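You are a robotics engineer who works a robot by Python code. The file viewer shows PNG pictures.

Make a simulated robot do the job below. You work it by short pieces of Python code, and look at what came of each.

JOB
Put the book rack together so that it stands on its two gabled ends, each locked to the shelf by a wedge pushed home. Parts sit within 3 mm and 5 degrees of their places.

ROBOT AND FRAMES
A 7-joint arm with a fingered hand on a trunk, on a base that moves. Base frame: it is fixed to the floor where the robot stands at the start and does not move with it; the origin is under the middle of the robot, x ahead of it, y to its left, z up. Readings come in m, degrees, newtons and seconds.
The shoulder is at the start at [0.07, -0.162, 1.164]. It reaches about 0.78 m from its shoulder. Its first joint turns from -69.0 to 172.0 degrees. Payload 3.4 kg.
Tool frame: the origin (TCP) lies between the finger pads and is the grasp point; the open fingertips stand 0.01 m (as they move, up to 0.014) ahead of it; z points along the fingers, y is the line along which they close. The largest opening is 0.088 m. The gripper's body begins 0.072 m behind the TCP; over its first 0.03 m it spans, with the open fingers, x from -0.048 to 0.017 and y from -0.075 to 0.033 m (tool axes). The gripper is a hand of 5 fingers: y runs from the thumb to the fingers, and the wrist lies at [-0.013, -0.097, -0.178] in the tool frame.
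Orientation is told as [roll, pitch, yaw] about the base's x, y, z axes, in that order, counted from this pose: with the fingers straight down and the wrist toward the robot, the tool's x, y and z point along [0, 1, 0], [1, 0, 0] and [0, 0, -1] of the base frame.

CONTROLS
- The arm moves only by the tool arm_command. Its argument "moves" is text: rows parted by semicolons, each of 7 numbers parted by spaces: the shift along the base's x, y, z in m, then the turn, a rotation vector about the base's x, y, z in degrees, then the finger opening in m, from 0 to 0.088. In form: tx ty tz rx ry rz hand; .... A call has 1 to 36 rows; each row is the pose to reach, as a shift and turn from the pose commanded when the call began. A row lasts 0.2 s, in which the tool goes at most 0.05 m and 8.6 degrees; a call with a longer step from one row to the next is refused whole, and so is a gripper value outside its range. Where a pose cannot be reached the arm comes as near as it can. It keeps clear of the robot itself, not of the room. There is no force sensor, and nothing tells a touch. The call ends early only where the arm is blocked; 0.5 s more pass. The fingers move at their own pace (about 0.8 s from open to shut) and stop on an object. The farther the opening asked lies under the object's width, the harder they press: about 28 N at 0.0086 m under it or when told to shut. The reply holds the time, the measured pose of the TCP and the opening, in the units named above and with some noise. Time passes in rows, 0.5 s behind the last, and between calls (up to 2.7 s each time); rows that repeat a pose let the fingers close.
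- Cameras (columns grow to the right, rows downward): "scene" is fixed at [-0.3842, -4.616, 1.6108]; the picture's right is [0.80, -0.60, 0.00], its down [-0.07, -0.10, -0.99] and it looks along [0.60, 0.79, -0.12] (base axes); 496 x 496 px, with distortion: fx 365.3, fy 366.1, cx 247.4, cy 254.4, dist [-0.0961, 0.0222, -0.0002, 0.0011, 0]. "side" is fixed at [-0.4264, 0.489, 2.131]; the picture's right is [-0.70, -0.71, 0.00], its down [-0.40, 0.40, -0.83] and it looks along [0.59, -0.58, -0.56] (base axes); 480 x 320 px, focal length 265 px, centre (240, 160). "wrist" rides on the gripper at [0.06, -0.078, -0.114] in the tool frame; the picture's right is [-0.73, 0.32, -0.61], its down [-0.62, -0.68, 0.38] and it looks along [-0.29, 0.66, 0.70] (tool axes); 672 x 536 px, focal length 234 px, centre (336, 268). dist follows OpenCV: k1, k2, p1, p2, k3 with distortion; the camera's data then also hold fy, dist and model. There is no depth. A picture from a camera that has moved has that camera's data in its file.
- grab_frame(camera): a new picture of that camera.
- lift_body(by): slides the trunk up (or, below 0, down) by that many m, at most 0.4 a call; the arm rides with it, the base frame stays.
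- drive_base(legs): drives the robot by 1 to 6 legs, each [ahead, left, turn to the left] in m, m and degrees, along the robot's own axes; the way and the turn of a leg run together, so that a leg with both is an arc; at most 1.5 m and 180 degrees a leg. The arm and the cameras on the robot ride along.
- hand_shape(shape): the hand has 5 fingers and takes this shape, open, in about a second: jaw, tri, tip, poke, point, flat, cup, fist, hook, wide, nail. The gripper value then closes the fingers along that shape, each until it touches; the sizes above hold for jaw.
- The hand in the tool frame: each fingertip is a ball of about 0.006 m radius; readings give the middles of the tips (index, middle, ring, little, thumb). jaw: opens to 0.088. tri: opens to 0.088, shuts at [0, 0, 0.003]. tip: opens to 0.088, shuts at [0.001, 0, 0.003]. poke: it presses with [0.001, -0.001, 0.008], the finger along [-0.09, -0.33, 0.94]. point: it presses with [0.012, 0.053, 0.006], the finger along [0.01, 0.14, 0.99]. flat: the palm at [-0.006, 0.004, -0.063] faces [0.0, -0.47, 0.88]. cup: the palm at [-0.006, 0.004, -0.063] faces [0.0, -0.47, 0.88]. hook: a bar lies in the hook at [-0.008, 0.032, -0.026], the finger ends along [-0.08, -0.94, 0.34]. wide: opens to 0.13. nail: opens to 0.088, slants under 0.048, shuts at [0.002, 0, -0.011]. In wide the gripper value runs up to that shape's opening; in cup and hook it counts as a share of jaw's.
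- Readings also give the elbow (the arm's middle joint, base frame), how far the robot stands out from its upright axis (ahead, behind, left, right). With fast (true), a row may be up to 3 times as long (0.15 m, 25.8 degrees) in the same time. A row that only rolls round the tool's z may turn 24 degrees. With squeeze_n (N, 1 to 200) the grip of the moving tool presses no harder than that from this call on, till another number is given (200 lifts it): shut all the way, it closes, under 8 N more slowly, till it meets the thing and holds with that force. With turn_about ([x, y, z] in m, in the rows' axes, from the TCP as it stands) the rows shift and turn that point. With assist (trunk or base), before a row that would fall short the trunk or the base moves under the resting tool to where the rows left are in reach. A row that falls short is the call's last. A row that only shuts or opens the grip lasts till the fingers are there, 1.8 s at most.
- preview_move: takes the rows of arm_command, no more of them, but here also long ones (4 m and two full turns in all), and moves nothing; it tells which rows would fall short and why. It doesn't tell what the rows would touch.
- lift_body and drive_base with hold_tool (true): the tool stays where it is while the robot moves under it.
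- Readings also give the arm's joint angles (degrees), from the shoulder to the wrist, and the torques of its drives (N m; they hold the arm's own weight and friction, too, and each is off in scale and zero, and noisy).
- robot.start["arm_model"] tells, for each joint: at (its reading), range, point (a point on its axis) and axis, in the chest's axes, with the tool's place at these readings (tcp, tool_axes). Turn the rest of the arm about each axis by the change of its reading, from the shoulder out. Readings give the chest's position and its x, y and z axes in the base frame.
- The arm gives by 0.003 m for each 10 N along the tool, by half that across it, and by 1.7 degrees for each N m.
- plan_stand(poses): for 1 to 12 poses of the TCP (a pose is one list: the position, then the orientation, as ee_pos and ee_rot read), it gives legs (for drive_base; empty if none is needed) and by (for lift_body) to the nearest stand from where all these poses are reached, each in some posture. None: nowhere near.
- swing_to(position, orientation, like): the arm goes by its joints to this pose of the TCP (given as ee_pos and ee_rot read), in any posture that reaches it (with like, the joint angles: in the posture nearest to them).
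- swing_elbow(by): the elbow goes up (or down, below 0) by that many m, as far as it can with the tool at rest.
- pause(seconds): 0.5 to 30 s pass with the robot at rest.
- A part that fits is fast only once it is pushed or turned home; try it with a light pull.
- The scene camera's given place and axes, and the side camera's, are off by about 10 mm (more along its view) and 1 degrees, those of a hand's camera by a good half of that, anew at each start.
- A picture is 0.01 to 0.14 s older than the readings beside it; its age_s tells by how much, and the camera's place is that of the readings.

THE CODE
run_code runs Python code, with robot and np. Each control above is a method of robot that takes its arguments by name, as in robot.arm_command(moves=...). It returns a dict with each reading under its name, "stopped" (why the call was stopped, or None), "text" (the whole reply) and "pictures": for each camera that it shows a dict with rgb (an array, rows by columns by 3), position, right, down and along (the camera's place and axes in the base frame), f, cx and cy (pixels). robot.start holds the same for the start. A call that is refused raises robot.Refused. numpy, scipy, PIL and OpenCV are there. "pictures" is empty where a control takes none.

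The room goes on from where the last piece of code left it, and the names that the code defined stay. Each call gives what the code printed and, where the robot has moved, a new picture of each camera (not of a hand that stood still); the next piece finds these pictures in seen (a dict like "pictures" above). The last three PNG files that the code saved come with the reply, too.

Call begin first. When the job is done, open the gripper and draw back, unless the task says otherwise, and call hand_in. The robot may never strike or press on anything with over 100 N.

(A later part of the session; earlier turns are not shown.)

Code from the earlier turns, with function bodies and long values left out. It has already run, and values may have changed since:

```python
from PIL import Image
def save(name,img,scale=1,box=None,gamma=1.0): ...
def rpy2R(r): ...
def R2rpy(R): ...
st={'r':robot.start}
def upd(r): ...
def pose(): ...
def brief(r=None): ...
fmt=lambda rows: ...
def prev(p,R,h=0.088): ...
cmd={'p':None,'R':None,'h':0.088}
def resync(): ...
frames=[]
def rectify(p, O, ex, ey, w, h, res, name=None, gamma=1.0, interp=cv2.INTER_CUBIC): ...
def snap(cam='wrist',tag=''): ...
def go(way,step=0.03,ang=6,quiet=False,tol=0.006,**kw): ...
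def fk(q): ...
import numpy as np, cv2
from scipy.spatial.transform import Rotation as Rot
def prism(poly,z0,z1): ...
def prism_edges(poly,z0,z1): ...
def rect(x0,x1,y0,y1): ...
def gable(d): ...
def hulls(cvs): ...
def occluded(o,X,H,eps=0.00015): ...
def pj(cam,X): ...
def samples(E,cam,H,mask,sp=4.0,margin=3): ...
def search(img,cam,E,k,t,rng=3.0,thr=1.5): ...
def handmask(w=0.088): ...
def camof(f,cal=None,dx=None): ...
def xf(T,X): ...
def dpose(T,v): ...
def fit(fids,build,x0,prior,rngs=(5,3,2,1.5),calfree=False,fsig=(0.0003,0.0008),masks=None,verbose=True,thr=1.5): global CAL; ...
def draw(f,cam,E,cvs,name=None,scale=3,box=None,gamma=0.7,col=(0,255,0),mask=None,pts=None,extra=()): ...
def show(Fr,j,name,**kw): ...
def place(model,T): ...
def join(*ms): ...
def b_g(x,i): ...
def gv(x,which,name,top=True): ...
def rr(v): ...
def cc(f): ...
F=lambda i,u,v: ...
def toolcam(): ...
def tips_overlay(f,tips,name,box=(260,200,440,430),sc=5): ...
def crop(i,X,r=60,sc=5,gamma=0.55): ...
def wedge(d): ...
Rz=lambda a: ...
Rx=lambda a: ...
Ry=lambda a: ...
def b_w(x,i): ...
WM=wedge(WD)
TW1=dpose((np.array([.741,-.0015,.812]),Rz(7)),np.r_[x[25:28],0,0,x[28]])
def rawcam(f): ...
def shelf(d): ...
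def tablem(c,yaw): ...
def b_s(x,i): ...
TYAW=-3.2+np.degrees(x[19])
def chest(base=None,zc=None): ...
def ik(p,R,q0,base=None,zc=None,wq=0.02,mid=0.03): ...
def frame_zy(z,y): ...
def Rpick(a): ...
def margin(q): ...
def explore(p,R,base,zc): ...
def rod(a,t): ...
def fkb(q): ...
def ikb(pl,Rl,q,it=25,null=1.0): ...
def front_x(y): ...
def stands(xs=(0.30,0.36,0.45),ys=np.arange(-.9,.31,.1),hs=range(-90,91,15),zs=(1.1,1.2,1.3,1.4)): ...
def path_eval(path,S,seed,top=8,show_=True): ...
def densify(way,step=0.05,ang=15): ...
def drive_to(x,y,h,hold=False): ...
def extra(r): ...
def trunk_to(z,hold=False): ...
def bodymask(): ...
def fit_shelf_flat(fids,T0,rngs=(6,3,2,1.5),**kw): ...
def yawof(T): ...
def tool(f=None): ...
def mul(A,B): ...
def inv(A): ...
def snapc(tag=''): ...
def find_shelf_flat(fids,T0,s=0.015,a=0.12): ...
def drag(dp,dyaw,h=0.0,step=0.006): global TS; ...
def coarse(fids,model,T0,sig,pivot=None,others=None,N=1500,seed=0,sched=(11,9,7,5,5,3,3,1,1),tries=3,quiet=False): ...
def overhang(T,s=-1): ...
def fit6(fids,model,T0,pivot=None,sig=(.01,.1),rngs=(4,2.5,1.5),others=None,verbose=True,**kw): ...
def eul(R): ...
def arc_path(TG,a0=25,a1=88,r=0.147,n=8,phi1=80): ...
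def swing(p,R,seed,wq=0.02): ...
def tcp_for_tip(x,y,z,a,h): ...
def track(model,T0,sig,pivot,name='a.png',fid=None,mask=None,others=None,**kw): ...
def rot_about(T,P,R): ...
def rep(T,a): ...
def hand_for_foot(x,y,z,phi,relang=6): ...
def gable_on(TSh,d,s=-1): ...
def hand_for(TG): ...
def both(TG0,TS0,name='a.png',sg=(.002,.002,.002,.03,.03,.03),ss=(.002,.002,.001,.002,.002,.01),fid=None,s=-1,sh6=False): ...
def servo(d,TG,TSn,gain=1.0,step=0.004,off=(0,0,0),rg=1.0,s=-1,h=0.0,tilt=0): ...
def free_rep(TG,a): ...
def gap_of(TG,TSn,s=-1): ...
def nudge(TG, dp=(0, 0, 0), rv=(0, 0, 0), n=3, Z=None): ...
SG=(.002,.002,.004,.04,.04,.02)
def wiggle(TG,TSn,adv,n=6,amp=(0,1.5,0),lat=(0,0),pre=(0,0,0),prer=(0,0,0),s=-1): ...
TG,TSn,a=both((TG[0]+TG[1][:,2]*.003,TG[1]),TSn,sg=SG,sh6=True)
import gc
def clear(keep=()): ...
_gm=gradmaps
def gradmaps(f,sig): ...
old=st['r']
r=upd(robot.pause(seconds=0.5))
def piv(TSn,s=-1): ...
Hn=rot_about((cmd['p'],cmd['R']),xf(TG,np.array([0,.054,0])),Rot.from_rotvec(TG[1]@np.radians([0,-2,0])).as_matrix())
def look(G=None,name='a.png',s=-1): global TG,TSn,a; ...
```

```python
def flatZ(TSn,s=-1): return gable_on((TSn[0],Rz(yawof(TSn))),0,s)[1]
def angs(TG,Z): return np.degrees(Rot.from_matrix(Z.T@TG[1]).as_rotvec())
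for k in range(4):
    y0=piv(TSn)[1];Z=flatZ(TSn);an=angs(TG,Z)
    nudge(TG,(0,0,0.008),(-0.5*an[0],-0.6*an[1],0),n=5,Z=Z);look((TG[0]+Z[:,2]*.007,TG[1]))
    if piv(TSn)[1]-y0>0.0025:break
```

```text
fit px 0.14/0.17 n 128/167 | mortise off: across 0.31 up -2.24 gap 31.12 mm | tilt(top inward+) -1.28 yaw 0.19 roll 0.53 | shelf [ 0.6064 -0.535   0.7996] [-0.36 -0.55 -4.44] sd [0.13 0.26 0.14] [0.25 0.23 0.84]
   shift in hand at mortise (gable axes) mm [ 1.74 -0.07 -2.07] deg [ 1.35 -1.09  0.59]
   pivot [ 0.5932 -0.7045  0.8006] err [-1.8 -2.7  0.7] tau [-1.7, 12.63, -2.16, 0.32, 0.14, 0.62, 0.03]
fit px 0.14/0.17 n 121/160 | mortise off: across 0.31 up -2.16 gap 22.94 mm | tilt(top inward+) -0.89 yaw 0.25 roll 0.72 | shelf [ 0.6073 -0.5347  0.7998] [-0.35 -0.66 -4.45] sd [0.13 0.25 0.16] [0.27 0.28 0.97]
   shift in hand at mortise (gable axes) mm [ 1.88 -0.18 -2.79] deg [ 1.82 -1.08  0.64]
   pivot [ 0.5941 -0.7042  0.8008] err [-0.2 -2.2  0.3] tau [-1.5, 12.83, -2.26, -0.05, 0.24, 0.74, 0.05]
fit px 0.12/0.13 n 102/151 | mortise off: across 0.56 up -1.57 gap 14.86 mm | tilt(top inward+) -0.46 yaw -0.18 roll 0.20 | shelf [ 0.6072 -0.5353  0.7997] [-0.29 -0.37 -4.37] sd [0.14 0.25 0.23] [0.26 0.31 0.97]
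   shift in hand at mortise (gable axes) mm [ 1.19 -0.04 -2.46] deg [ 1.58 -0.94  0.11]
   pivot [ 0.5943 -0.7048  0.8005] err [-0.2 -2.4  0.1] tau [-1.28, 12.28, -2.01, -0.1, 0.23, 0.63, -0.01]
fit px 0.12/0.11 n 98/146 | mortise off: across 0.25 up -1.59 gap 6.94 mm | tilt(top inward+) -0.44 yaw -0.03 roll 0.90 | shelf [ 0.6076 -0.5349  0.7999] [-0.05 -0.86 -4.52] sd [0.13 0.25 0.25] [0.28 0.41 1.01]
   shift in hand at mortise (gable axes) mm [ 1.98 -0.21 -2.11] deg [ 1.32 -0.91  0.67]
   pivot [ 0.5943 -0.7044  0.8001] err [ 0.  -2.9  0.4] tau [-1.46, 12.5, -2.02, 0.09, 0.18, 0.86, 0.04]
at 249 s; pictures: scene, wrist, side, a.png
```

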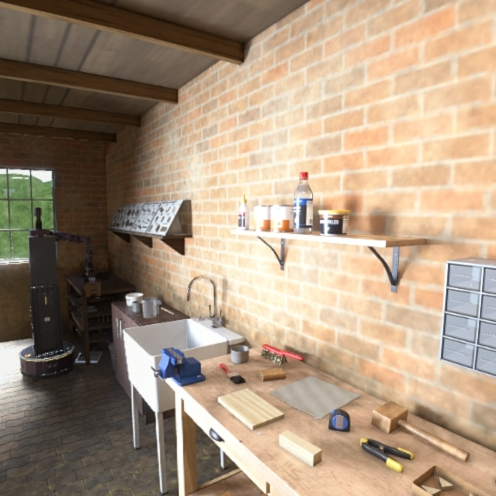

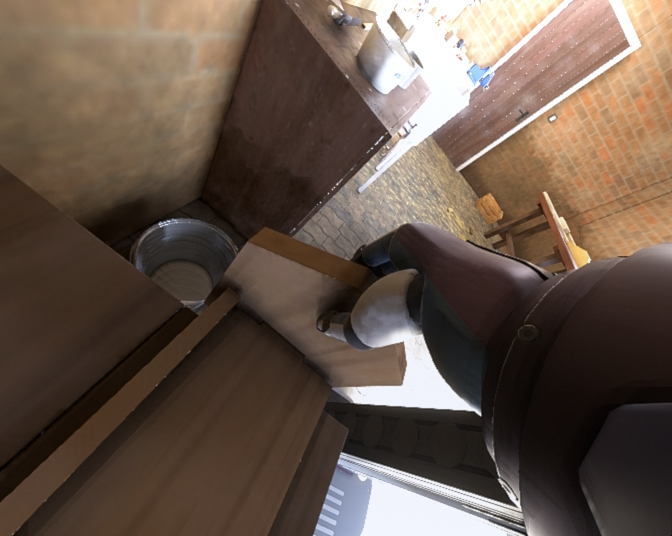

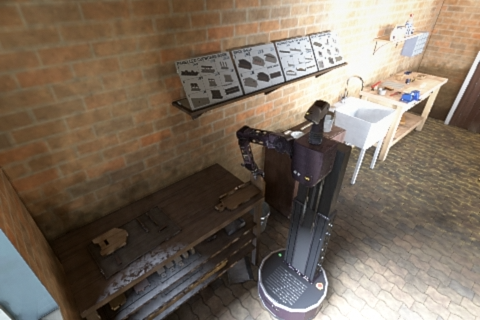

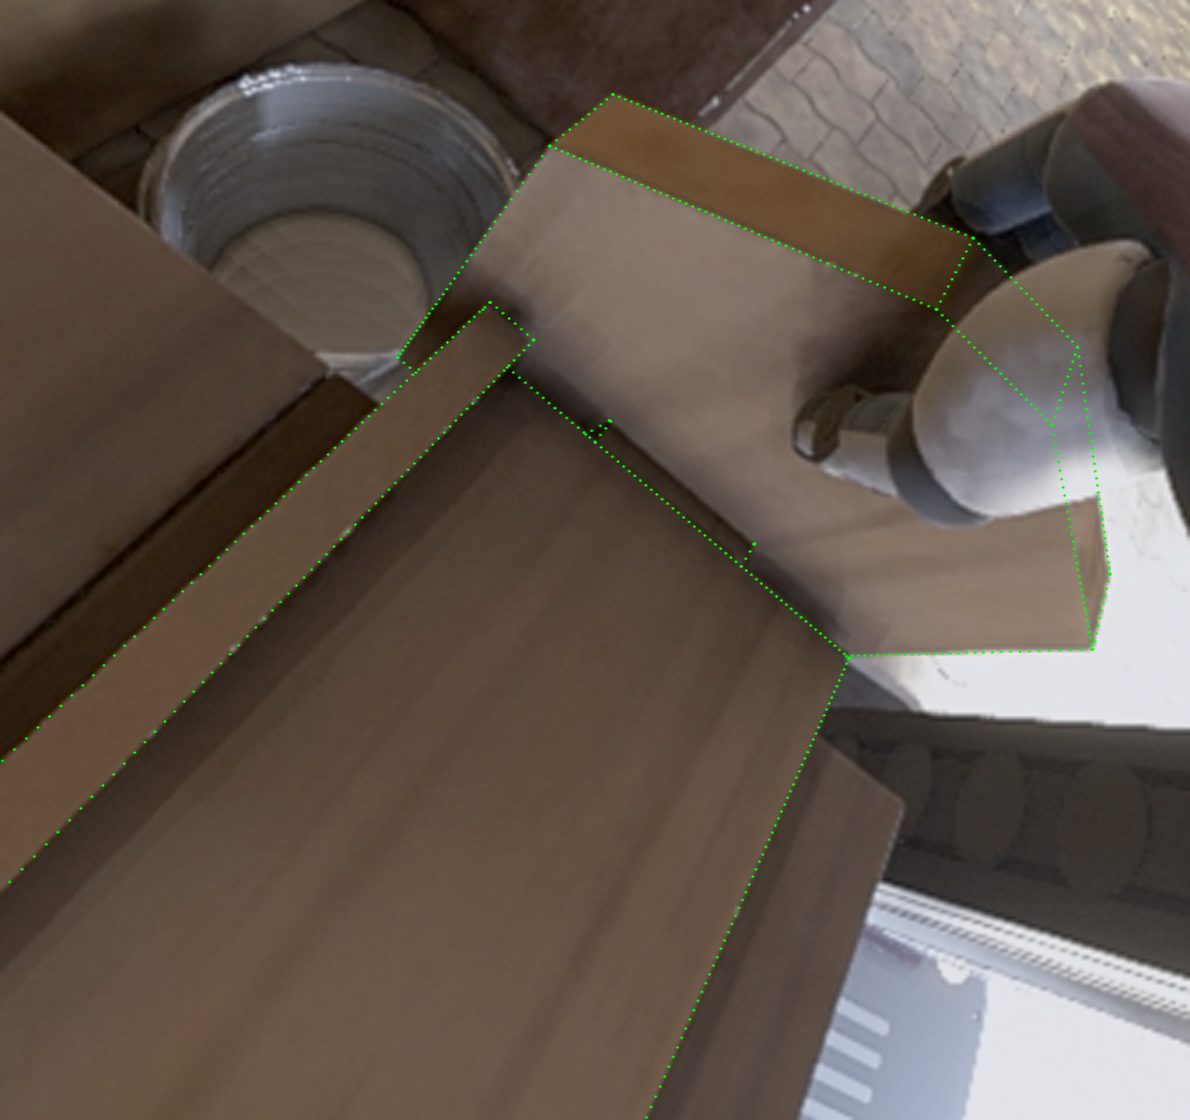

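```python
Z=flatZ(TSn)
nudge(TG,(0,0,0.007),n=5,Z=Z);look((TG[0]+Z[:,2]*.007,TG[1]),None)
nudge(TG,(0,0,0.004),(-1.0,0,0),n=5,Z=Z);look((TG[0]+Z[:,2]*.001,TG[1]));print(overhang(TSn))
save('b.png',frames[a]['rgb'],6,(200,260,360,410),0.5)
```

```text
fit px 0.15/0.12 n 95/164 | mortise off: across 0.36 up -1.57 gap 0.96 mm | tilt(top inward+) 0.44 yaw -0.01 roll 0.65 | shelf [ 0.6071 -0.5356  0.8   ] [-0.01 -0.67 -4.41] sd [0.13 0.26 0.24] [0.27 0.45 0.95]
   shift in hand at mortise (gable axes) mm [ 1.84 -0.27 -3.19] deg [ 2.07 -0.86  0.62]
   pivot [ 0.594  -0.7051  0.8001] err [-0.2 -2.7  1.9] tau [-0.71, 12.68, -1.42, -0.22, 0.23, 0.67, 0.04]
fit px 0.15/0.09 n 94/161 | mortise off: across 0.40 up -1.96 gap 1.50 mm | tilt(top inward+) 1.60 yaw 0.07 roll 0.90 | shelf [ 0.6068 -0.5349  0.8006] [-0.14 -0.7  -4.39] sd [0.15 0.27 0.26] [0.28 0.48 0.95]
   shift in hand at mortise (gable axes) mm [ 1.97 -0.24 -6.03] deg [ 4.01 -0.79  0.65]
   pivot [ 0.5938 -0.7044  0.801 ] err [-0.6 -3.5  1.1] tau [-0.6, 12.37, -1.06, -0.26, 0.09, 0.4, 0.07]
[16.5, 19.6]
at 251 s; pictures: scene, wrist, side, a.png, b.png
```

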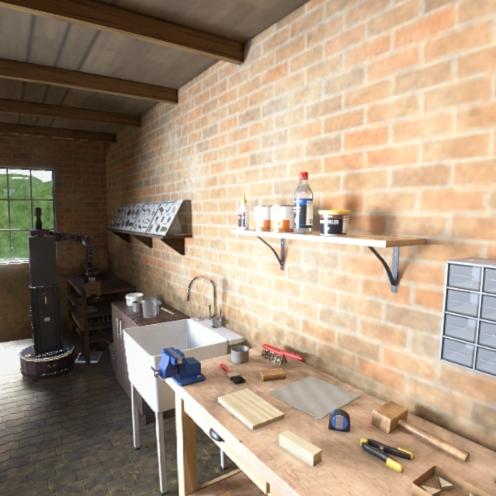

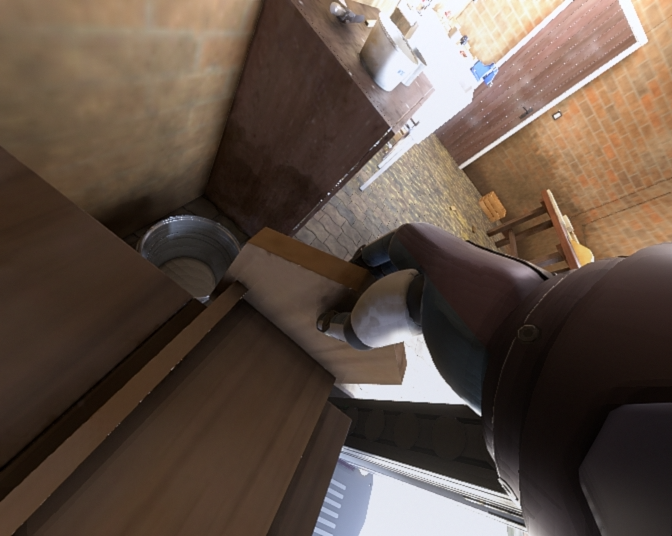

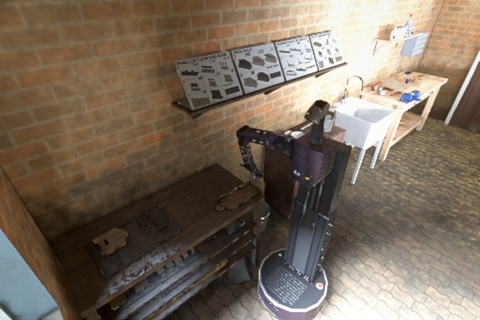

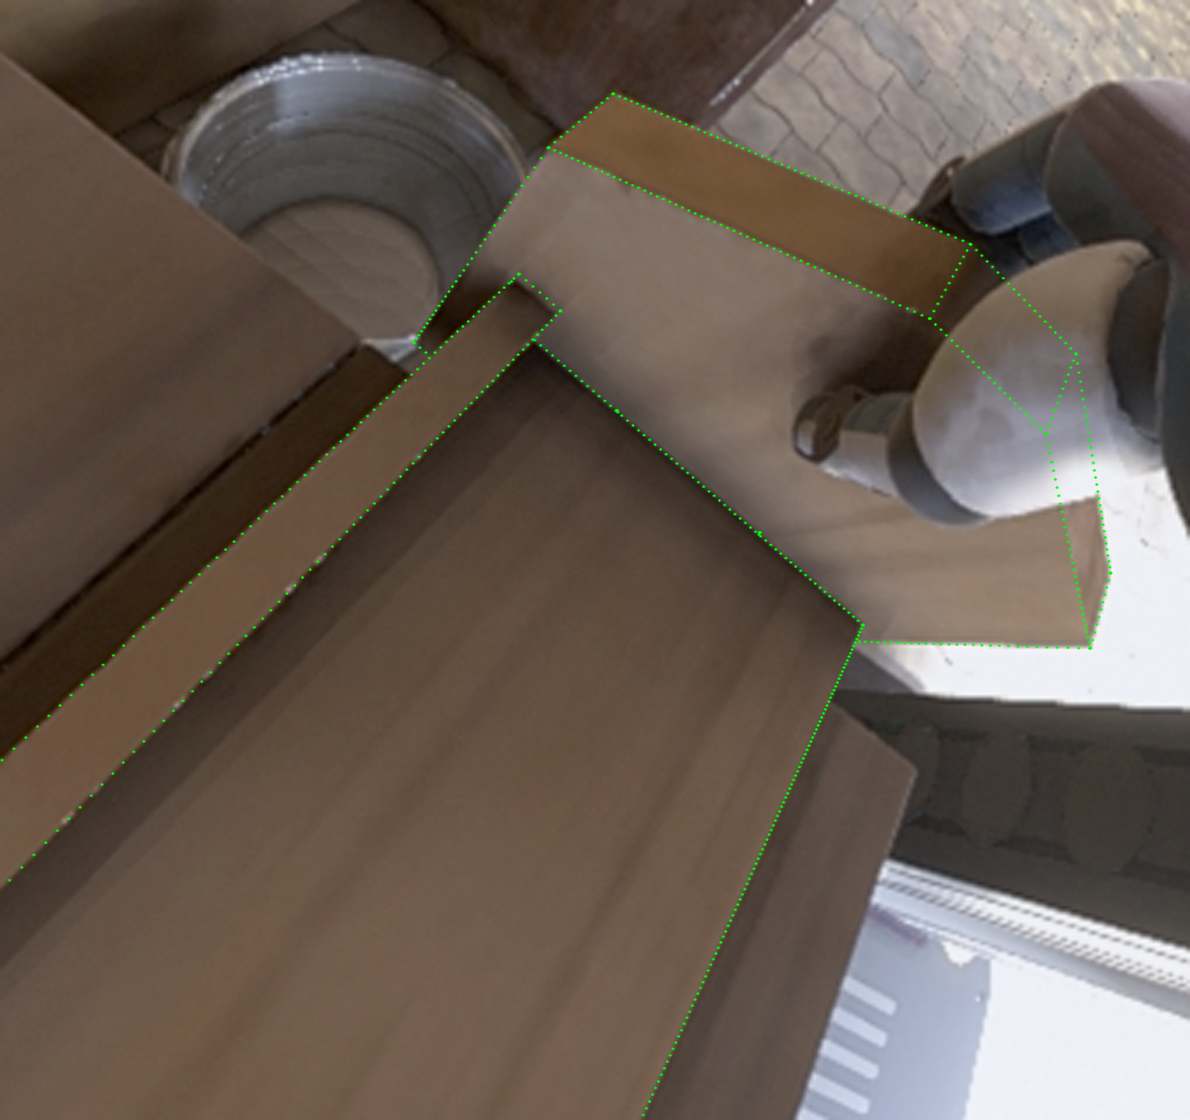

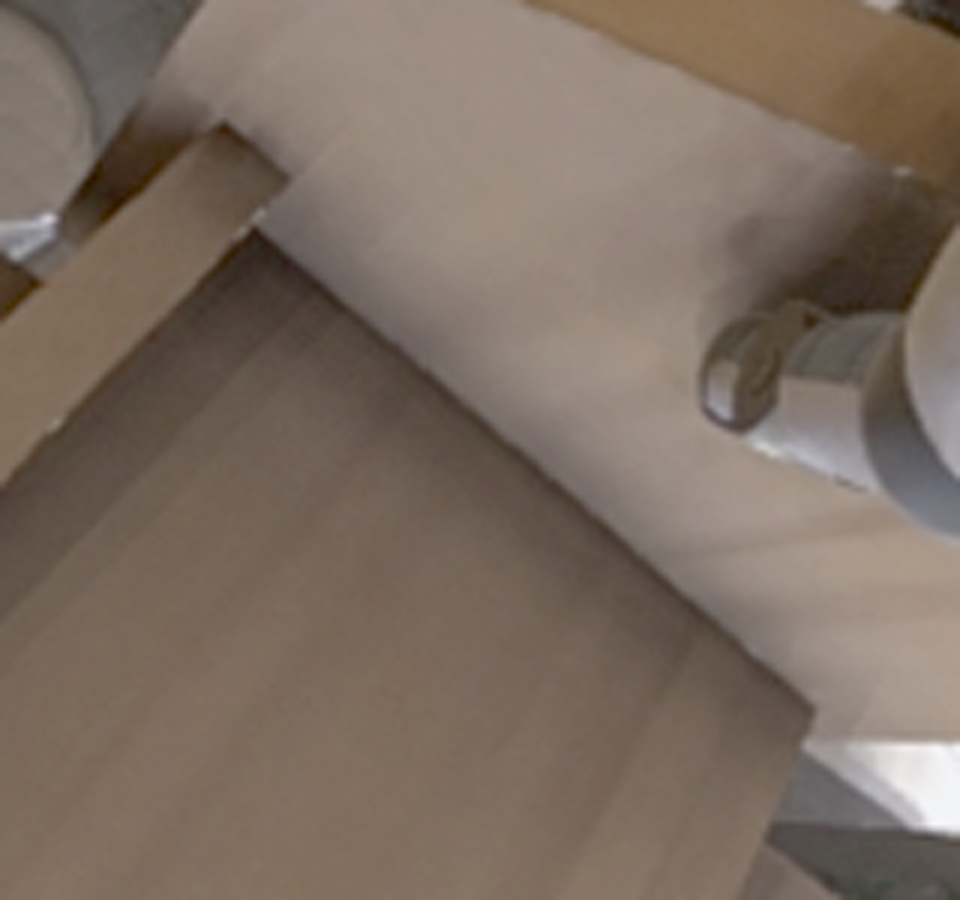

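```python
nudge(TG,(0,0,-0.002),n=2,Z=Z)
r=go([(cmd['p'],cmd['R'],0.022,3),(cmd['p'],cmd['R'],0.055,3)])
look(name=None)
r=go([(cmd['p']+[0,0,0.08],cmd['R'],0.055)],step=0.012)
TG,TSn,a=both(TG,TSn,sg=SG);print(overhang(TSn))
```

```text
pos [0.5977, -0.686, 0.8916] rot [0.0, 2.1, -88.9] w 0.0536 err mm [-0.8 -2.1  0.6] deg [-0.1  0.2 -0.2] q [13.5, 84.6, -114.1, 92.2, -104.7, 25.4, 17.7] tau [-1.27, 11.46, -1.39, 0.17, 0.11, 0.43, 0.03]
fit px 0.16/0.11 n 92/162 | mortise off: across 0.31 up -2.22 gap 1.48 mm | tilt(top inward+) 0.38 yaw 0.07 roll 0.95 | shelf [ 0.6068 -0.5352  0.8005] [-0.02 -0.71 -4.44] sd [0.15 0.27 0.31] [0.28 0.45 0.96]
   shift in hand at mortise (gable axes) mm [ 1.63 -0.47 -6.02] deg [ 2.88 -0.78  0.69]
   pivot [ 0.5936 -0.7047  0.8006] err [-0.8 -2.1  0.6] tau [-1.27, 11.46, -1.39, 0.17, 0.11, 0.43, 0.03]
pos [0.5972, -0.6869, 0.9716] rot [0.0, 2.1, -89.0] w 0.0536 err mm [-1.3 -3.   0.6] deg [-0.1  0.2 -0.3] q [14.0, 100.3, -111.0, 107.6, -109.1, 30.0, 16.6] tau [-1.94, 11.14, -1.1, -0.39, 0.18, 0.38, -0.01]
fit px 0.19/0.07 n 77/257 | mortise off: across 0.51 up -3.03 gap 0.87 mm | tilt(top inward+) 0.05 yaw -0.27 roll 0.73 | shelf [ 0.6064 -0.5345  0.8012] [ 0.03 -0.73 -4.41] sd [0.27 1.1  0.33] [0.15 0.2  0.49]
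[16.2, 19.3]
at 256 s; pictures: scene, wrist, side, a.png
```

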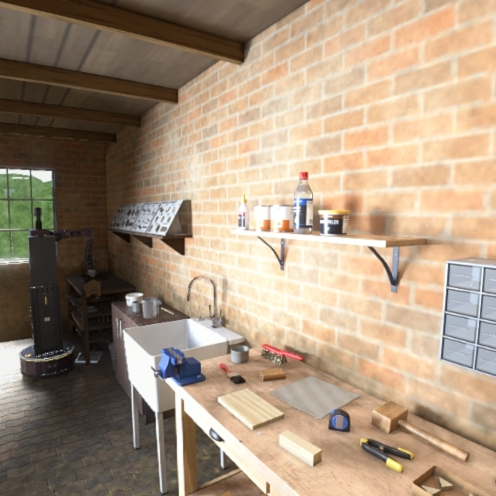

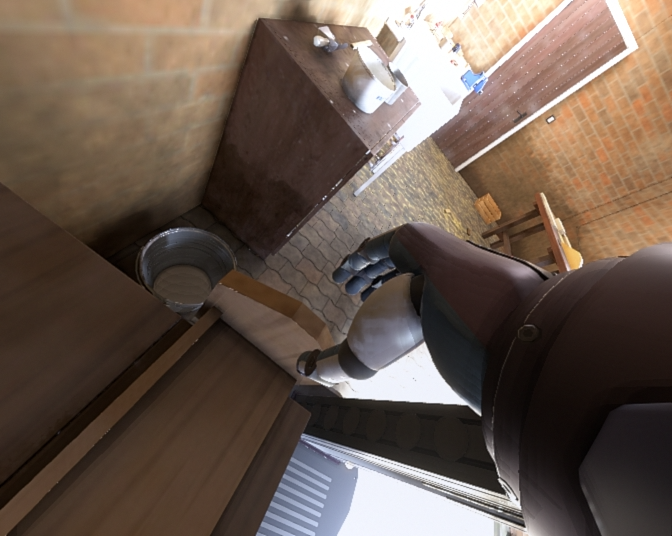

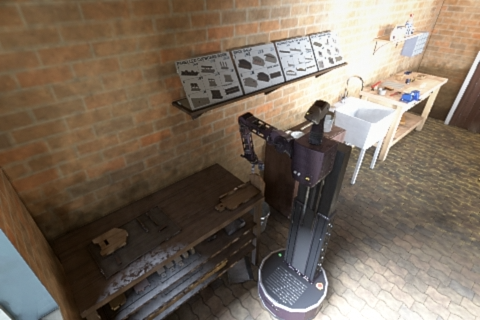

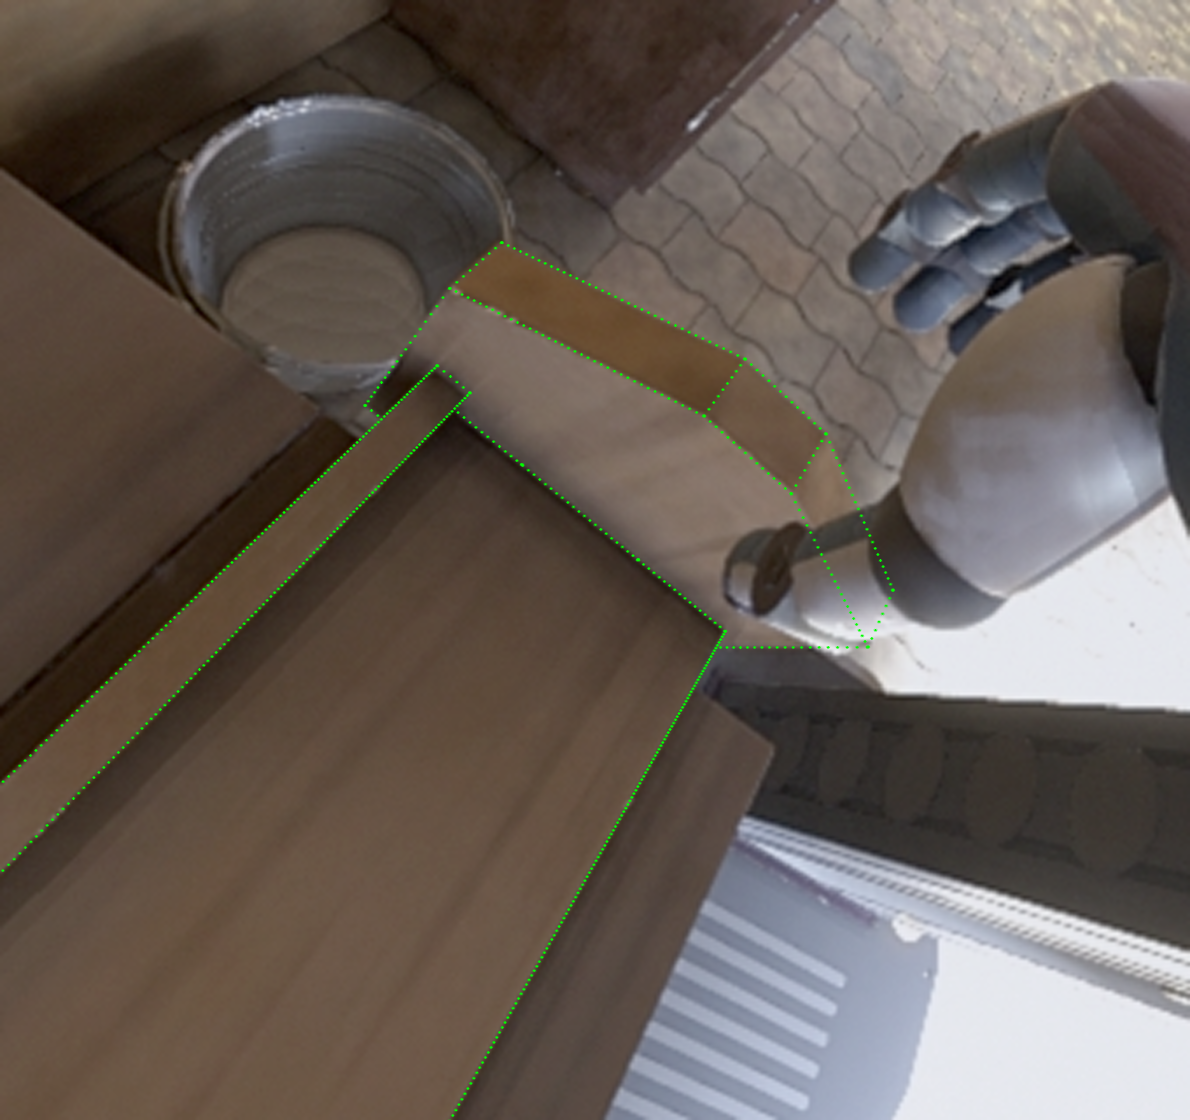

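```python
TGA=TG;TS=(np.array([0.6066,-0.5350,0.8]),Rz(-4.4))
r=go([([0.62,-0.50,1.05],cmd['R'],0.055)])
ims=[]
for sh in('tip','tri','nail'):
    r=upd(robot.hand_shape(shape=sh));print(sh,r['width'],r['fingertips'])
    for h in(0.035,0.012):
        r=go([(cmd['p'],cmd['R'],h,3)],quiet=True);print('  ',r['width'],r['fingertips']);i=snapc(sh)
        im=cv2.resize(frames[i]['rgb'][220:400,270:450],None,fx=2.5,fy=2.5,interpolation=cv2.INTER_CUBIC);im=(255*(im/255.)**0.6).astype(np.uint8)
        for th in(15,30,45,60):
            u=(pj(toolcam(),0.064*np.array([-np.sin(np.radians(th)),0,np.cos(np.radians(th))]))[0]-[270,220])*2.5;cv2.circle(im,(int(u[0]),int(u[1])),4,(0,255,0),-1)
        ims.append(im)
Image.fromarray(np.vstack([np.hstack(ims[0::2]),np.hstack(ims[1::2])])).save('a.png')
```

```text
pos [0.6179, -0.5025, 1.0501] rot [-0.1, 2.0, -89.0] w 0.0536 err mm [-2.1 -2.5  0.1] deg [-0.2  0.3 -0.3] q [26.2, 105.9, -79.0, 108.1, -88.5, 71.8, 2.2] tau [0.95, 10.88, 2.4, 0.03, -0.02, 0.37, 0.08]
tip 0.0818 [[-0.0005, 0.0489, 0.0014], [-0.007, -0.0034, -0.0383], [-0.0212, -0.0061, -0.0455], [-0.0307, -0.0068, -0.0474], [0.0002, -0.0494, 0.0006]]
   0.0352 [[0.0001, 0.0237, 0.0021], [-0.0074, -0.003, -0.0388], [-0.0209, -0.0059, -0.0459], [-0.0315, -0.0067, -0.0523], [0.0001, -0.0236, 0.0017]]
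   0.0093 [[0.001, 0.0102, 0.0037], [-0.0074, -0.003, -0.0388], [-0.0209, -0.0059, -0.0459], [-0.0298, -0.0063, -0.0521], [0.0008, -0.0123, 0.0027]]
tri 0.0797 [[0.0059, 0.0487, 0.0034], [-0.0082, 0.0446, 0.0021], [-0.0209, -0.0059, -0.0459], [-0.0298, -0.0063, -0.0521], [0.0, -0.0483, 0.0003]]
   0.035 [[0.0071, 0.0231, 0.0033], [-0.0072, 0.0235, 0.0031], [-0.0209, -0.0059, -0.0459], [-0.0315, -0.0065, -0.0513], [-0.0005, -0.0238, 0.0018]]
   0.0116 [[0.0082, 0.0126, 0.0031], [-0.0077, 0.012, 0.0031], [-0.0216, -0.0061, -0.0475], [-0.0295, -0.0075, -0.0509], [0.0001, -0.013, 0.0024]]
nail 0.0772 [[-0.0006, 0.0486, 0.0017], [-0.0072, -0.0045, -0.0367], [-0.0216, -0.0061, -0.0475], [-0.0295, -0.0075, -0.0509], [-0.0001, -0.0492, 0.0007]]
   0.035 [[0.0011, 0.0241, -0.0112], [-0.0066, -0.0026, -0.0393], [-0.0211, -0.005, -0.046], [-0.0311, -0.0071, -0.0506], [0.0007, -0.024, -0.0106]]
   0.0125 [[0.0018, 0.0121, -0.0114], [-0.0066, -0.0026, -0.0393], [-0.0211, -0.005, -0.046], [-0.0294, -0.0072, -0.052], [0.0022, -0.0119, -0.0119]]
at 271 s; pictures: scene, wrist, side, a.png
```

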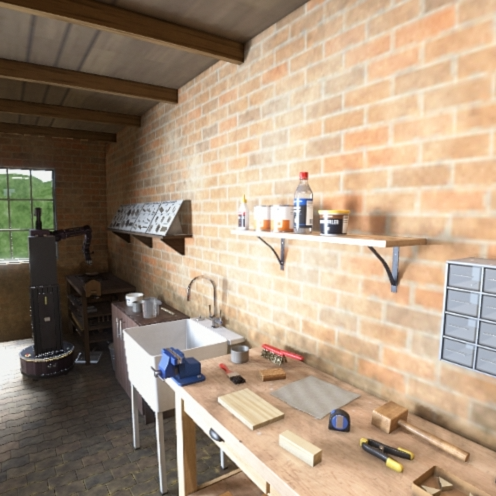

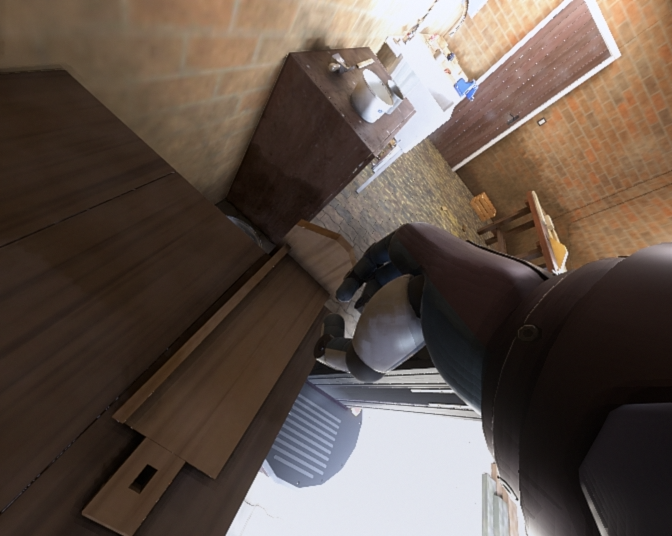

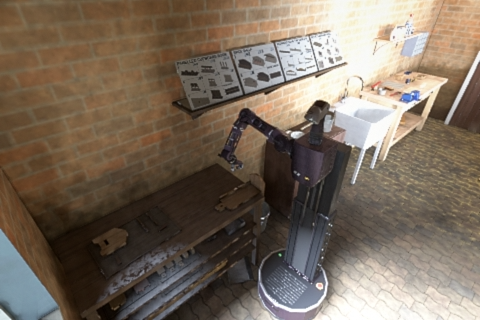

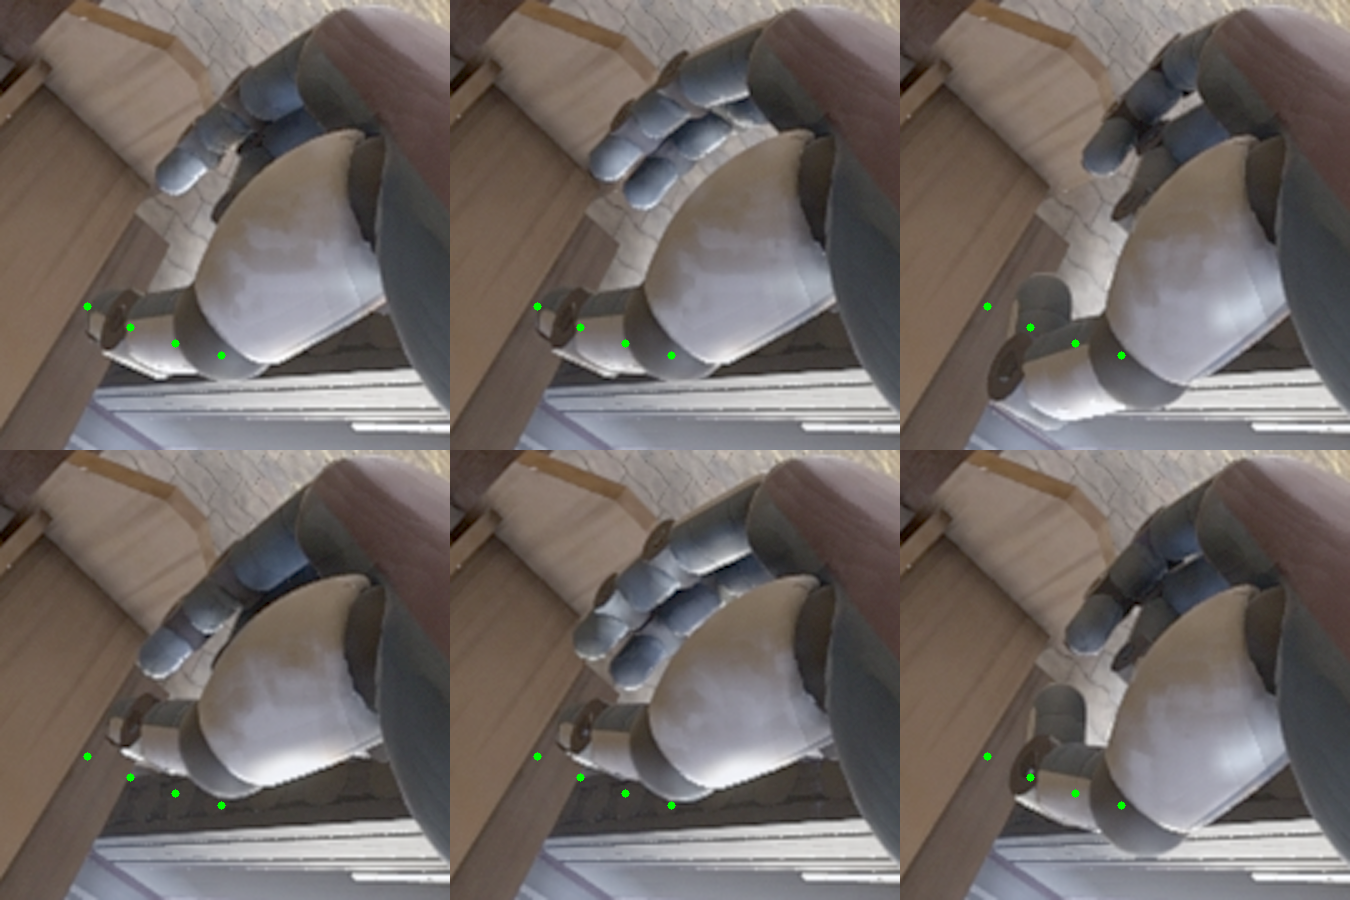

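```python
def edge_pt(y): return np.array([front_x(y),y,0.8])
E1=Rz(TYAW)[:,0]
def wedge_at_edge(y,over=0.024): return (edge_pt(y)-over*E1+[0,0,.006],Rz(TYAW-90))
def top_grasp(TW,sgn=1,along=0.030): return xf(TW,np.array([0,along,0.004])),frame_zy([0,0,-1],sgn*TW[1][:,0])
TH=25
def flat_grasp(TW,th=None,sgn=1):
    th=np.radians(TH if th is None else th);x_,y_,z_=TW[1].T
    R=frame_zy(np.cos(th)*y_+sgn*np.sin(th)*x_,-sgn*z_)
    return xf(TW,np.array([-sgn*0.002,0.010,0]))-R@np.array([0.001,0,0.003]),R
TWE=wedge_at_edge(-0.10)
g1=top_grasp(TW1);g2=top_grasp(TWE);g3=flat_grasp(TWE);print(R2rpy(g1[1]),R2rpy(g2[1]),g3)
U=np.array([0,0,1.])
S=stands(xs=(0.30,0.36,0.44,0.52,0.6,0.7),ys=np.arange(-.6,.31,.08),hs=range(-30,106,15),zs=(1.0,1.1,1.2,1.3,1.4))
pk=densify([(g1[0]+.1*U,g1[1]),g1,(g1[0]+.06*U,g1[1]),(g2[0]+.06*U,g2[1]),g2,(g2[0]+.08*U,g2[1])])
for sd in (st['r']['joint angles'],[45,55,-60,80,-120,50,-120]):
    print('pick/place');path_eval(pk,S,sd,4)
pk=densify([(g3[0]-.08*g3[1][:,2]+.1*U,g3[1]),(g3[0]-.06*g3[1][:,2],g3[1]),g3,(g3[0]+.1*U,g3[1]),(g3[0]+.2*U+[.05,0,0],Rz(-45)@rpy2R([25,0,0]))])
for sd in (st['r']['joint angles'],[45,55,-60,80,-120,50,-120],[20,55,-40,90,0,40,0]):
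    print('regrasp');path_eval(pk,S,sd,4)
```

```text
[0.    0.    8.204] [  0.       0.     -93.2321] (array([ 0.4991, -0.0949,  0.806 ]), array([[-0.473, -0.   ,  0.881],
       [-0.881,  0.   , -0.473],
       [ 0.   , -1.   ,  0.   ]]))
pick/place
[-0.01 -0.12 90.    1.2 ] margin 29 elbow z 1.18 [  13.  107.  -85.   68.  -77.   11. -120.] [ -9. 118. -76. 107. -69.  43. -15.]
[ 0.01  0.12 60.    1.2 ] margin 28 elbow z 1.17 [ -28.  114.  -49.   75. -111.   -6.  -93.] [ -9. 118. -70. 111. -97.  44. -14.]
[  0.06  -0.28 105.     1.2 ] margin 28 elbow z 1.19 [ 13. 110. -85.  75. -99.  20. -85.] [-12. 118. -68. 109. -58.  49.  -6.]
[ 0.    0.04 75.    1.2 ] margin 28 elbow z 1.19 [  -2.  111.  -77.   76. -112.   -3.  -89.] [ -4. 118. -84. 111. -89.  38. -12.]
pick/place
[  0.06  -0.28 105.     1.2 ] margin 29 elbow z 1.19 [  4. 111. -81.  75. -96.  16. -83.] [-12. 118. -68. 109. -58.  49.  -6.]
[ 0.01  0.12 60.    1.2 ] margin 28 elbow z 1.17 [  16.  104.  -67.   75.  -90.   15. -137.] [ -9. 118. -70. 111. -97.  45. -14.]
[ 0.    0.04 75.    1.2 ] margin 27 elbow z 1.19 [  -3.  111.  -77.   76. -107.   -3.  -93.] [ -4. 118. -84. 111. -89.  38. -12.]
[ 0.1   0.28 60.    1.2 ] margin 27 elbow z 1.21 [  29.  116. -107.   82. -113.  -15. -112.] [ -24.  112.  -98.  108.    6.  -12. -122.]
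regrasp
[ -0.2   -0.28 105.     1.1 ] margin 17 elbow z 1.13 [  -8.  120.  -64.  100. -109.   58.  150.] [ -34.  126. -104.   74. -125.  -26.   30.]
[ -0.2   -0.28 105.     1.2 ] margin 14 elbow z 1.12 [  12.  100.  -75.   90. -122.   67.  152.] [ -35.  117.  -92.   75. -121.  -11.   25.]
[-0.17  0.12 45.    1.  ] margin 12 elbow z 1.10 [   6.  129.  -38.  132. -134.   66.  130.] [ 17. 122. -30.  78. -87.  54. -98.]
[ -0.2   -0.36 105.     1.  ] margin 12 elbow z 1.08 [-18. 132. -51.  88. -85.  59. 128.] [ 14. 129. -71.  53. -67.  57. -79.]
regrasp
[ -0.06   0.28 -30.     1.  ] margin 12 elbow z 1.01 [ 115.   24. -121.  112. -134.   64.  104.] [ 110.    7. -102.   35.  -81.   59. -127.]
[ -0.07   0.2  -30.     1.  ] margin 10 elbow z 1.03 [ 122.    8. -125.  113. -128.   66.  118.] [ 114.    5. -106.   49.  -85.   58. -109.]
[ -0.06   0.28 -15.     1.  ] margin 9 elbow z 1.01 [ 118.   46. -124.  124. -137.   72.  104.] [ 117.   34. -109.   61.  -89.   59. -113.]
[-0.17  0.12  0.    1.  ] margin 9 elbow z 1.03 [ 121.   25. -133.  106. -124.   72.  118.] [ 115.   24. -112.   45.  -92.   62. -104.]
regrasp
[-0.16  0.28 45.    1.2 ] margin 29 elbow z 1.13 [ 18. 105. -89. 107.  -1. -52. -25.] [  48.  108.  -84.   61.  -75.   25. -123.]
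[ -0.19  -0.2  105.     1.2 ] margin 27 elbow z 1.14 [ -6. 106. -78. 101.  52. -54. -10.] [   7.  120. -116.   79.  -47.    1.  -72.]
[ -0.19  -0.12 105.     1.2 ] margin 26 elbow z 1.14 [  11.  107. -105.  107.   37.  -51.    3.] [ -31.  105. -121.   79.  -68.  -36.  -23.]
[-0.18  0.04 90.    1.2 ] margin 24 elbow z 1.14 [  16.  107. -116.  113.   13.  -57.   12.] [ -31.  104. -122.   78.  -63.  -46.  -37.]
at 271 s; pictures: none, as the robot has not moved
```

```python
def test(pk,seeds,S,top=3):
    for sd in seeds: path_eval(pk,S,sd,top)
SEEDS=([0,110,-90,90,-80,40,0],[45,55,-60,80,-120,50,-120],[20,55,-40,90,0,40,0],[20,55,-40,90,60,-40,40])
g3=flat_grasp(TWE,sgn=-1)
print('palm down');test(densify([(g3[0]-.08*g3[1][:,2]+.1*U,g3[1]),(g3[0]-.06*g3[1][:,2],g3[1]),g3,(g3[0]+.1*U,g3[1]),(g3[0]+.2*U+[.05,0,0],rpy2R([25,0,0]))]),SEEDS,S,2)
r=upd(robot.hand_shape(shape='tri'))
go([(cmd['p'],cmd['R'],0.04,2)],quiet=True)
drive_to(0.03,-0.12,90)
go([([0.66,0.0,1.0],Rz(45)@cmd['R'],0.04),(g1[0]+.12*U,g1[1],0.04)])
trunk_to(1.25,hold=True)
go([(g1[0]+.05*U,g1[1],0.04)])
def wflat(T0,z,sig=.003,name='a.png',fids=None):
    fids=fids or [snapc()]
    T=coarse(fids,WM,(np.r_[T0[0][:2],z],Rz(yawof(T0))),[sig,sig,0,0,0,sig*15],pivot=[0,.035,0],quiet=True);T,Fr=fit6(fids,WM,T,pivot=[0,.035,0],sig=[.01,.01,.0005,.002,.002,.1],rngs=(3,2,1.5))
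    show(Fr,0,name);print('wedge',T[0],yawof(T));return T
TW1=wflat(TW1,.812)
```

```text
palm down
[  0.07  -0.2  -30.     1.3 ] margin -7 elbow z 1.00 [  4. -12. -63.  36.   9.  80. -11.] [  4. -12. -63.  36.   9.  80. -11.]
[  0.09   0.2  -30.     1.  ] margin -8 elbow z 0.75 [  7.  51. -23. 114.  24.  36.  33.] [113.  37. -94.  83. 117. -59.  24.]
[  0.01   0.2  -15.     1.  ] margin -19 elbow z 0.78 [   0.   55.  -12.  109. -146.  -38. -156.] [ 108.   45.  -88.   73.  -70.   66. -158.]
[  0.09   0.2  -30.     1.  ] margin -20 elbow z 0.78 [  11.   56.  -30.  114. -146.  -39. -156.] [ 109.   37.  -88.   83.  -67.   62. -154.]
[-0.07  0.12 15.    1.  ] margin -4 elbow z 0.75 [-32.  44.  27. 116.  41.  33.  12.] [-27. 119.  29.  79. 125. -51.  24.]
[-0.02 -0.28 90.    1.2 ] margin -5 elbow z 0.94 [-36. -10.  36. 101.  38.  66. -27.] [-36. -10.  36. 101.  38.  66. -27.]
[-0.07  0.12 15.    1.  ] margin -4 elbow z 0.72 [-18.  26.  37. 116. -15.  27.  61.] [-29. 118.  32.  79. 123. -52.  25.]
[0.01 0.2  0.   1.  ] margin -6 elbow z 0.74 [-23.  36.  30. 113.  -0.  36.  57.] [-33. 120.  38.  84. 130. -52.  16.]
t 276.9 pos [0.5296, -0.0076, 1.0507] rot [0.0, 2.1, -89.1] w 0.0401 stopped None 
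  q [26.2, 105.8, -79.0, 108.1, -88.6, 71.6, 2.2] tau [1.55, 11.01, 2.78, -0.11, 0.03, 0.4, 0.1] elbow [0.4966, -0.0729, 1.4444] base [0.0284, -0.126, 90.0]
pos [0.7379, 0.0257, 0.9368] rot [0.1, 0.1, 8.1] w 0.0401 err mm [-0.5  0.5  0.7] deg [ 0.1  0.1 -0.1] q [8.8, 84.3, -87.4, 56.8, -156.2, 10.1, -36.9] tau [0.67, 14.76, 1.14, -2.76, -0.05, 0.4, 0.08]
t 283.9 pos [0.7367, 0.0251, 0.9378] rot [0.3, -0.1, 8.5] w 0.0401 stopped None 
  q [4.0, 109.1, -81.4, 80.5, -142.8, 10.2, -48.3] tau [0.55, 13.85, 1.02, -3.33, -0.02, 0.27, 0.03] elbow [0.4906, -0.0512, 1.3247] base [0.0284, -0.126, 90.0]
pos [0.7368, 0.0256, 0.8632] rot [0.0, 0.0, 8.0] w 0.0401 err mm [-1.6  0.4 -2.9] deg [-0.   0.  -0.2] q [10.2, 96.6, -86.7, 70.4, -149.5, 12.4, -44.1] tau [1.32, 15.03, 0.8, -2.53, -0.1, 0.37, 0.1]
fit n [44] mad px [0.21]
  sd mm [0.32 0.39 0.5 ] deg [0.11 0.11 0.55]
wedge [ 0.7415 -0.0042  0.8119] 8.121985437091714
at 285 s; pictures: scene, wrist, side, a.png
```

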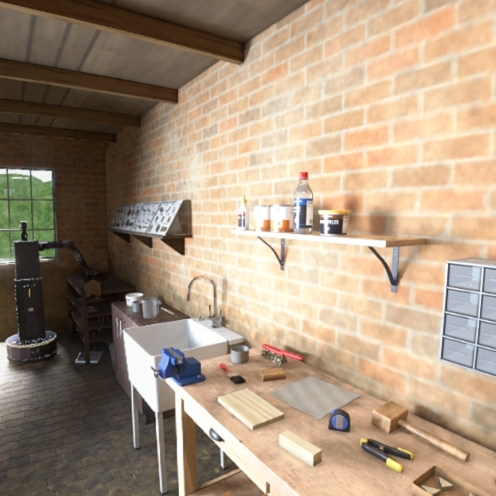

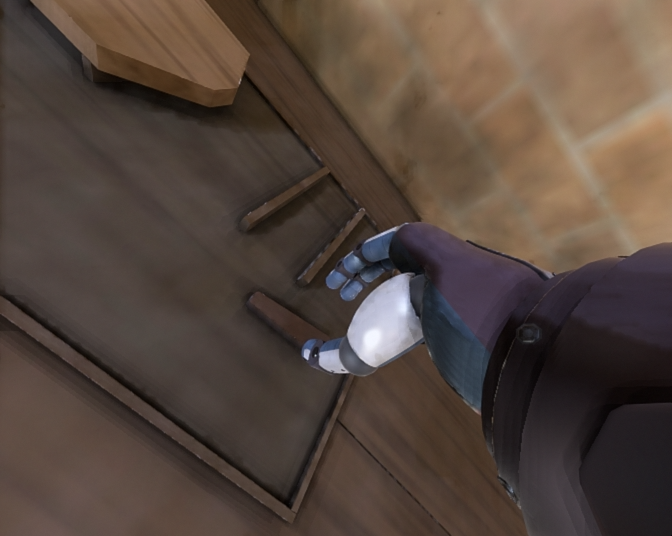

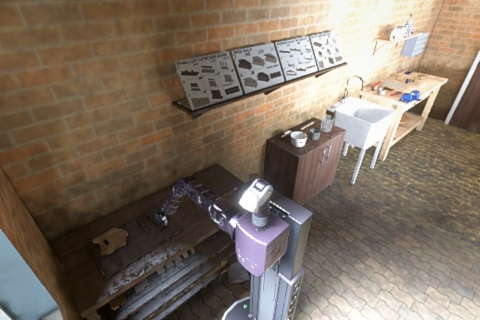

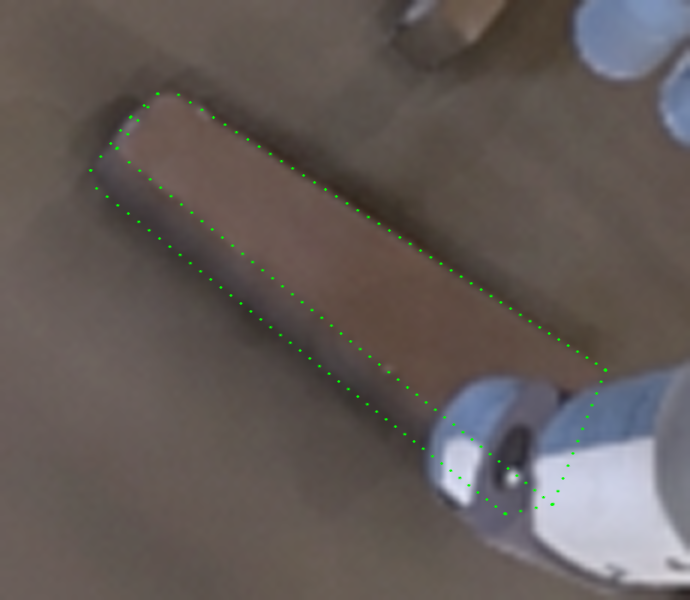

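```python
def off(): return np.array(st['r']['ee_pos'])-cmd['p']
def gox(p,R,h,step=0.01,n=1,tol=0.0007,**kw):
    r=go([(np.array(p)-off(),R,h,n)],step=step,quiet=True,**kw)
    e=np.array(r['ee_pos'])-p
    if not r['bad'] and np.abs(e).max()>tol:
        r=go([(cmd['p']-e,R,h)],quiet=True,**kw);e=np.array(r['ee_pos'])-p
    print('at',r['ee_pos'],'miss mm',np.round(e*1000,1),'w',r['width'],'q',r['joint angles']);return r
g1=top_grasp(TW1)
gox(g1[0]+0.015*U,g1[1],0.032)
r=gox(g1[0]+0.0005*U,g1[1],0.032,step=0.005)
print(xf(mul(inv(TW1),pose()),np.array(r['fingertips'])))
r=go([(cmd['p'],cmd['R'],0.0,5)],squeeze_n=10);print(xf(mul(inv(TW1),pose()),np.array(r['fingertips'])))
RELW=mul(inv(pose()),TW1)
r=go([(cmd['p']+0.05*U,cmd['R'],0.0)],step=0.008);print(r['fingertips'])
T,Fr,a=track(WM,mul(pose(),RELW),[.002,.002,.002,.05,.1,.05],[0,.035,0]);RELW2=mul(inv(tool(a)),T);print(RELW[0],RELW2[0],eul(RELW[1].T@RELW2[1]))
```

```text
at [0.7366, 0.025, 0.8302] miss mm [-0.7 -0.5 -0.7] w 0.0309 q [10.0, 90.6, -87.7, 64.5, -154.3, 12.0, -39.0]
at [0.7364, 0.0261, 0.8171] miss mm [-0.9  0.6  0.7] w 0.0309 q [9.6, 87.7, -87.6, 61.1, -154.5, 11.4, -38.7]
[[ 0.0215  0.0381  0.0028]
 [ 0.0212  0.0227  0.0011]
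 [-0.0059  0.0098  0.0512]
 [-0.0078 -0.0004  0.0568]
 [-0.0231  0.0312  0.0024]]
pos [0.7366, 0.0259, 0.8172] rot [-0.1, -0.1, 8.0] w 0.0114 err mm [ 0.1  0.6 -1. ] deg [-0.1 -0.1 -0.1] q [9.6, 87.8, -87.6, 61.1, -154.5, 11.4, -38.8] tau [1.08, 14.4, 1.02, -2.79, -0.02, 0.32, 0.05]
[[ 0.01    0.0382  0.0029]
 [ 0.0107  0.0235  0.0022]
 [-0.0073  0.0097  0.0573]
 [-0.007   0.0004  0.0634]
 [-0.0134  0.0313  0.0034]]
pos [0.7373, 0.0259, 0.8671] rot [-0.2, -0.2, 8.0] w 0.0118 err mm [ 0.8  0.6 -1.1] deg [-0.2 -0.2 -0.1] q [9.5, 97.2, -86.0, 71.2, -149.6, 12.7, -43.9] tau [0.43, 14.35, 1.42, -3.02, 0.06, 0.23, 0.0]
[[0.0071, 0.0125, 0.0032], [-0.007, 0.0113, 0.0031], [-0.0203, -0.0043, -0.0555], [-0.0309, -0.0051, -0.0584], [0.0011, -0.0132, 0.0014]]
coarse [ 1.8 -2.1 -2.3] [-1.7 -3.6 -2.1] scores [0.58, 0.62, 0.62]
fit n [44] mad px [0.16]
  sd mm [1.59 0.31 2.81] deg [2.35 1.29 1.49]
[-0.0305  0.0007  0.0053] [-0.0317 -0.0025  0.0047] [-3.48 -0.6  -5.57]
at 293 s; pictures: scene, wrist, side, a.png
```

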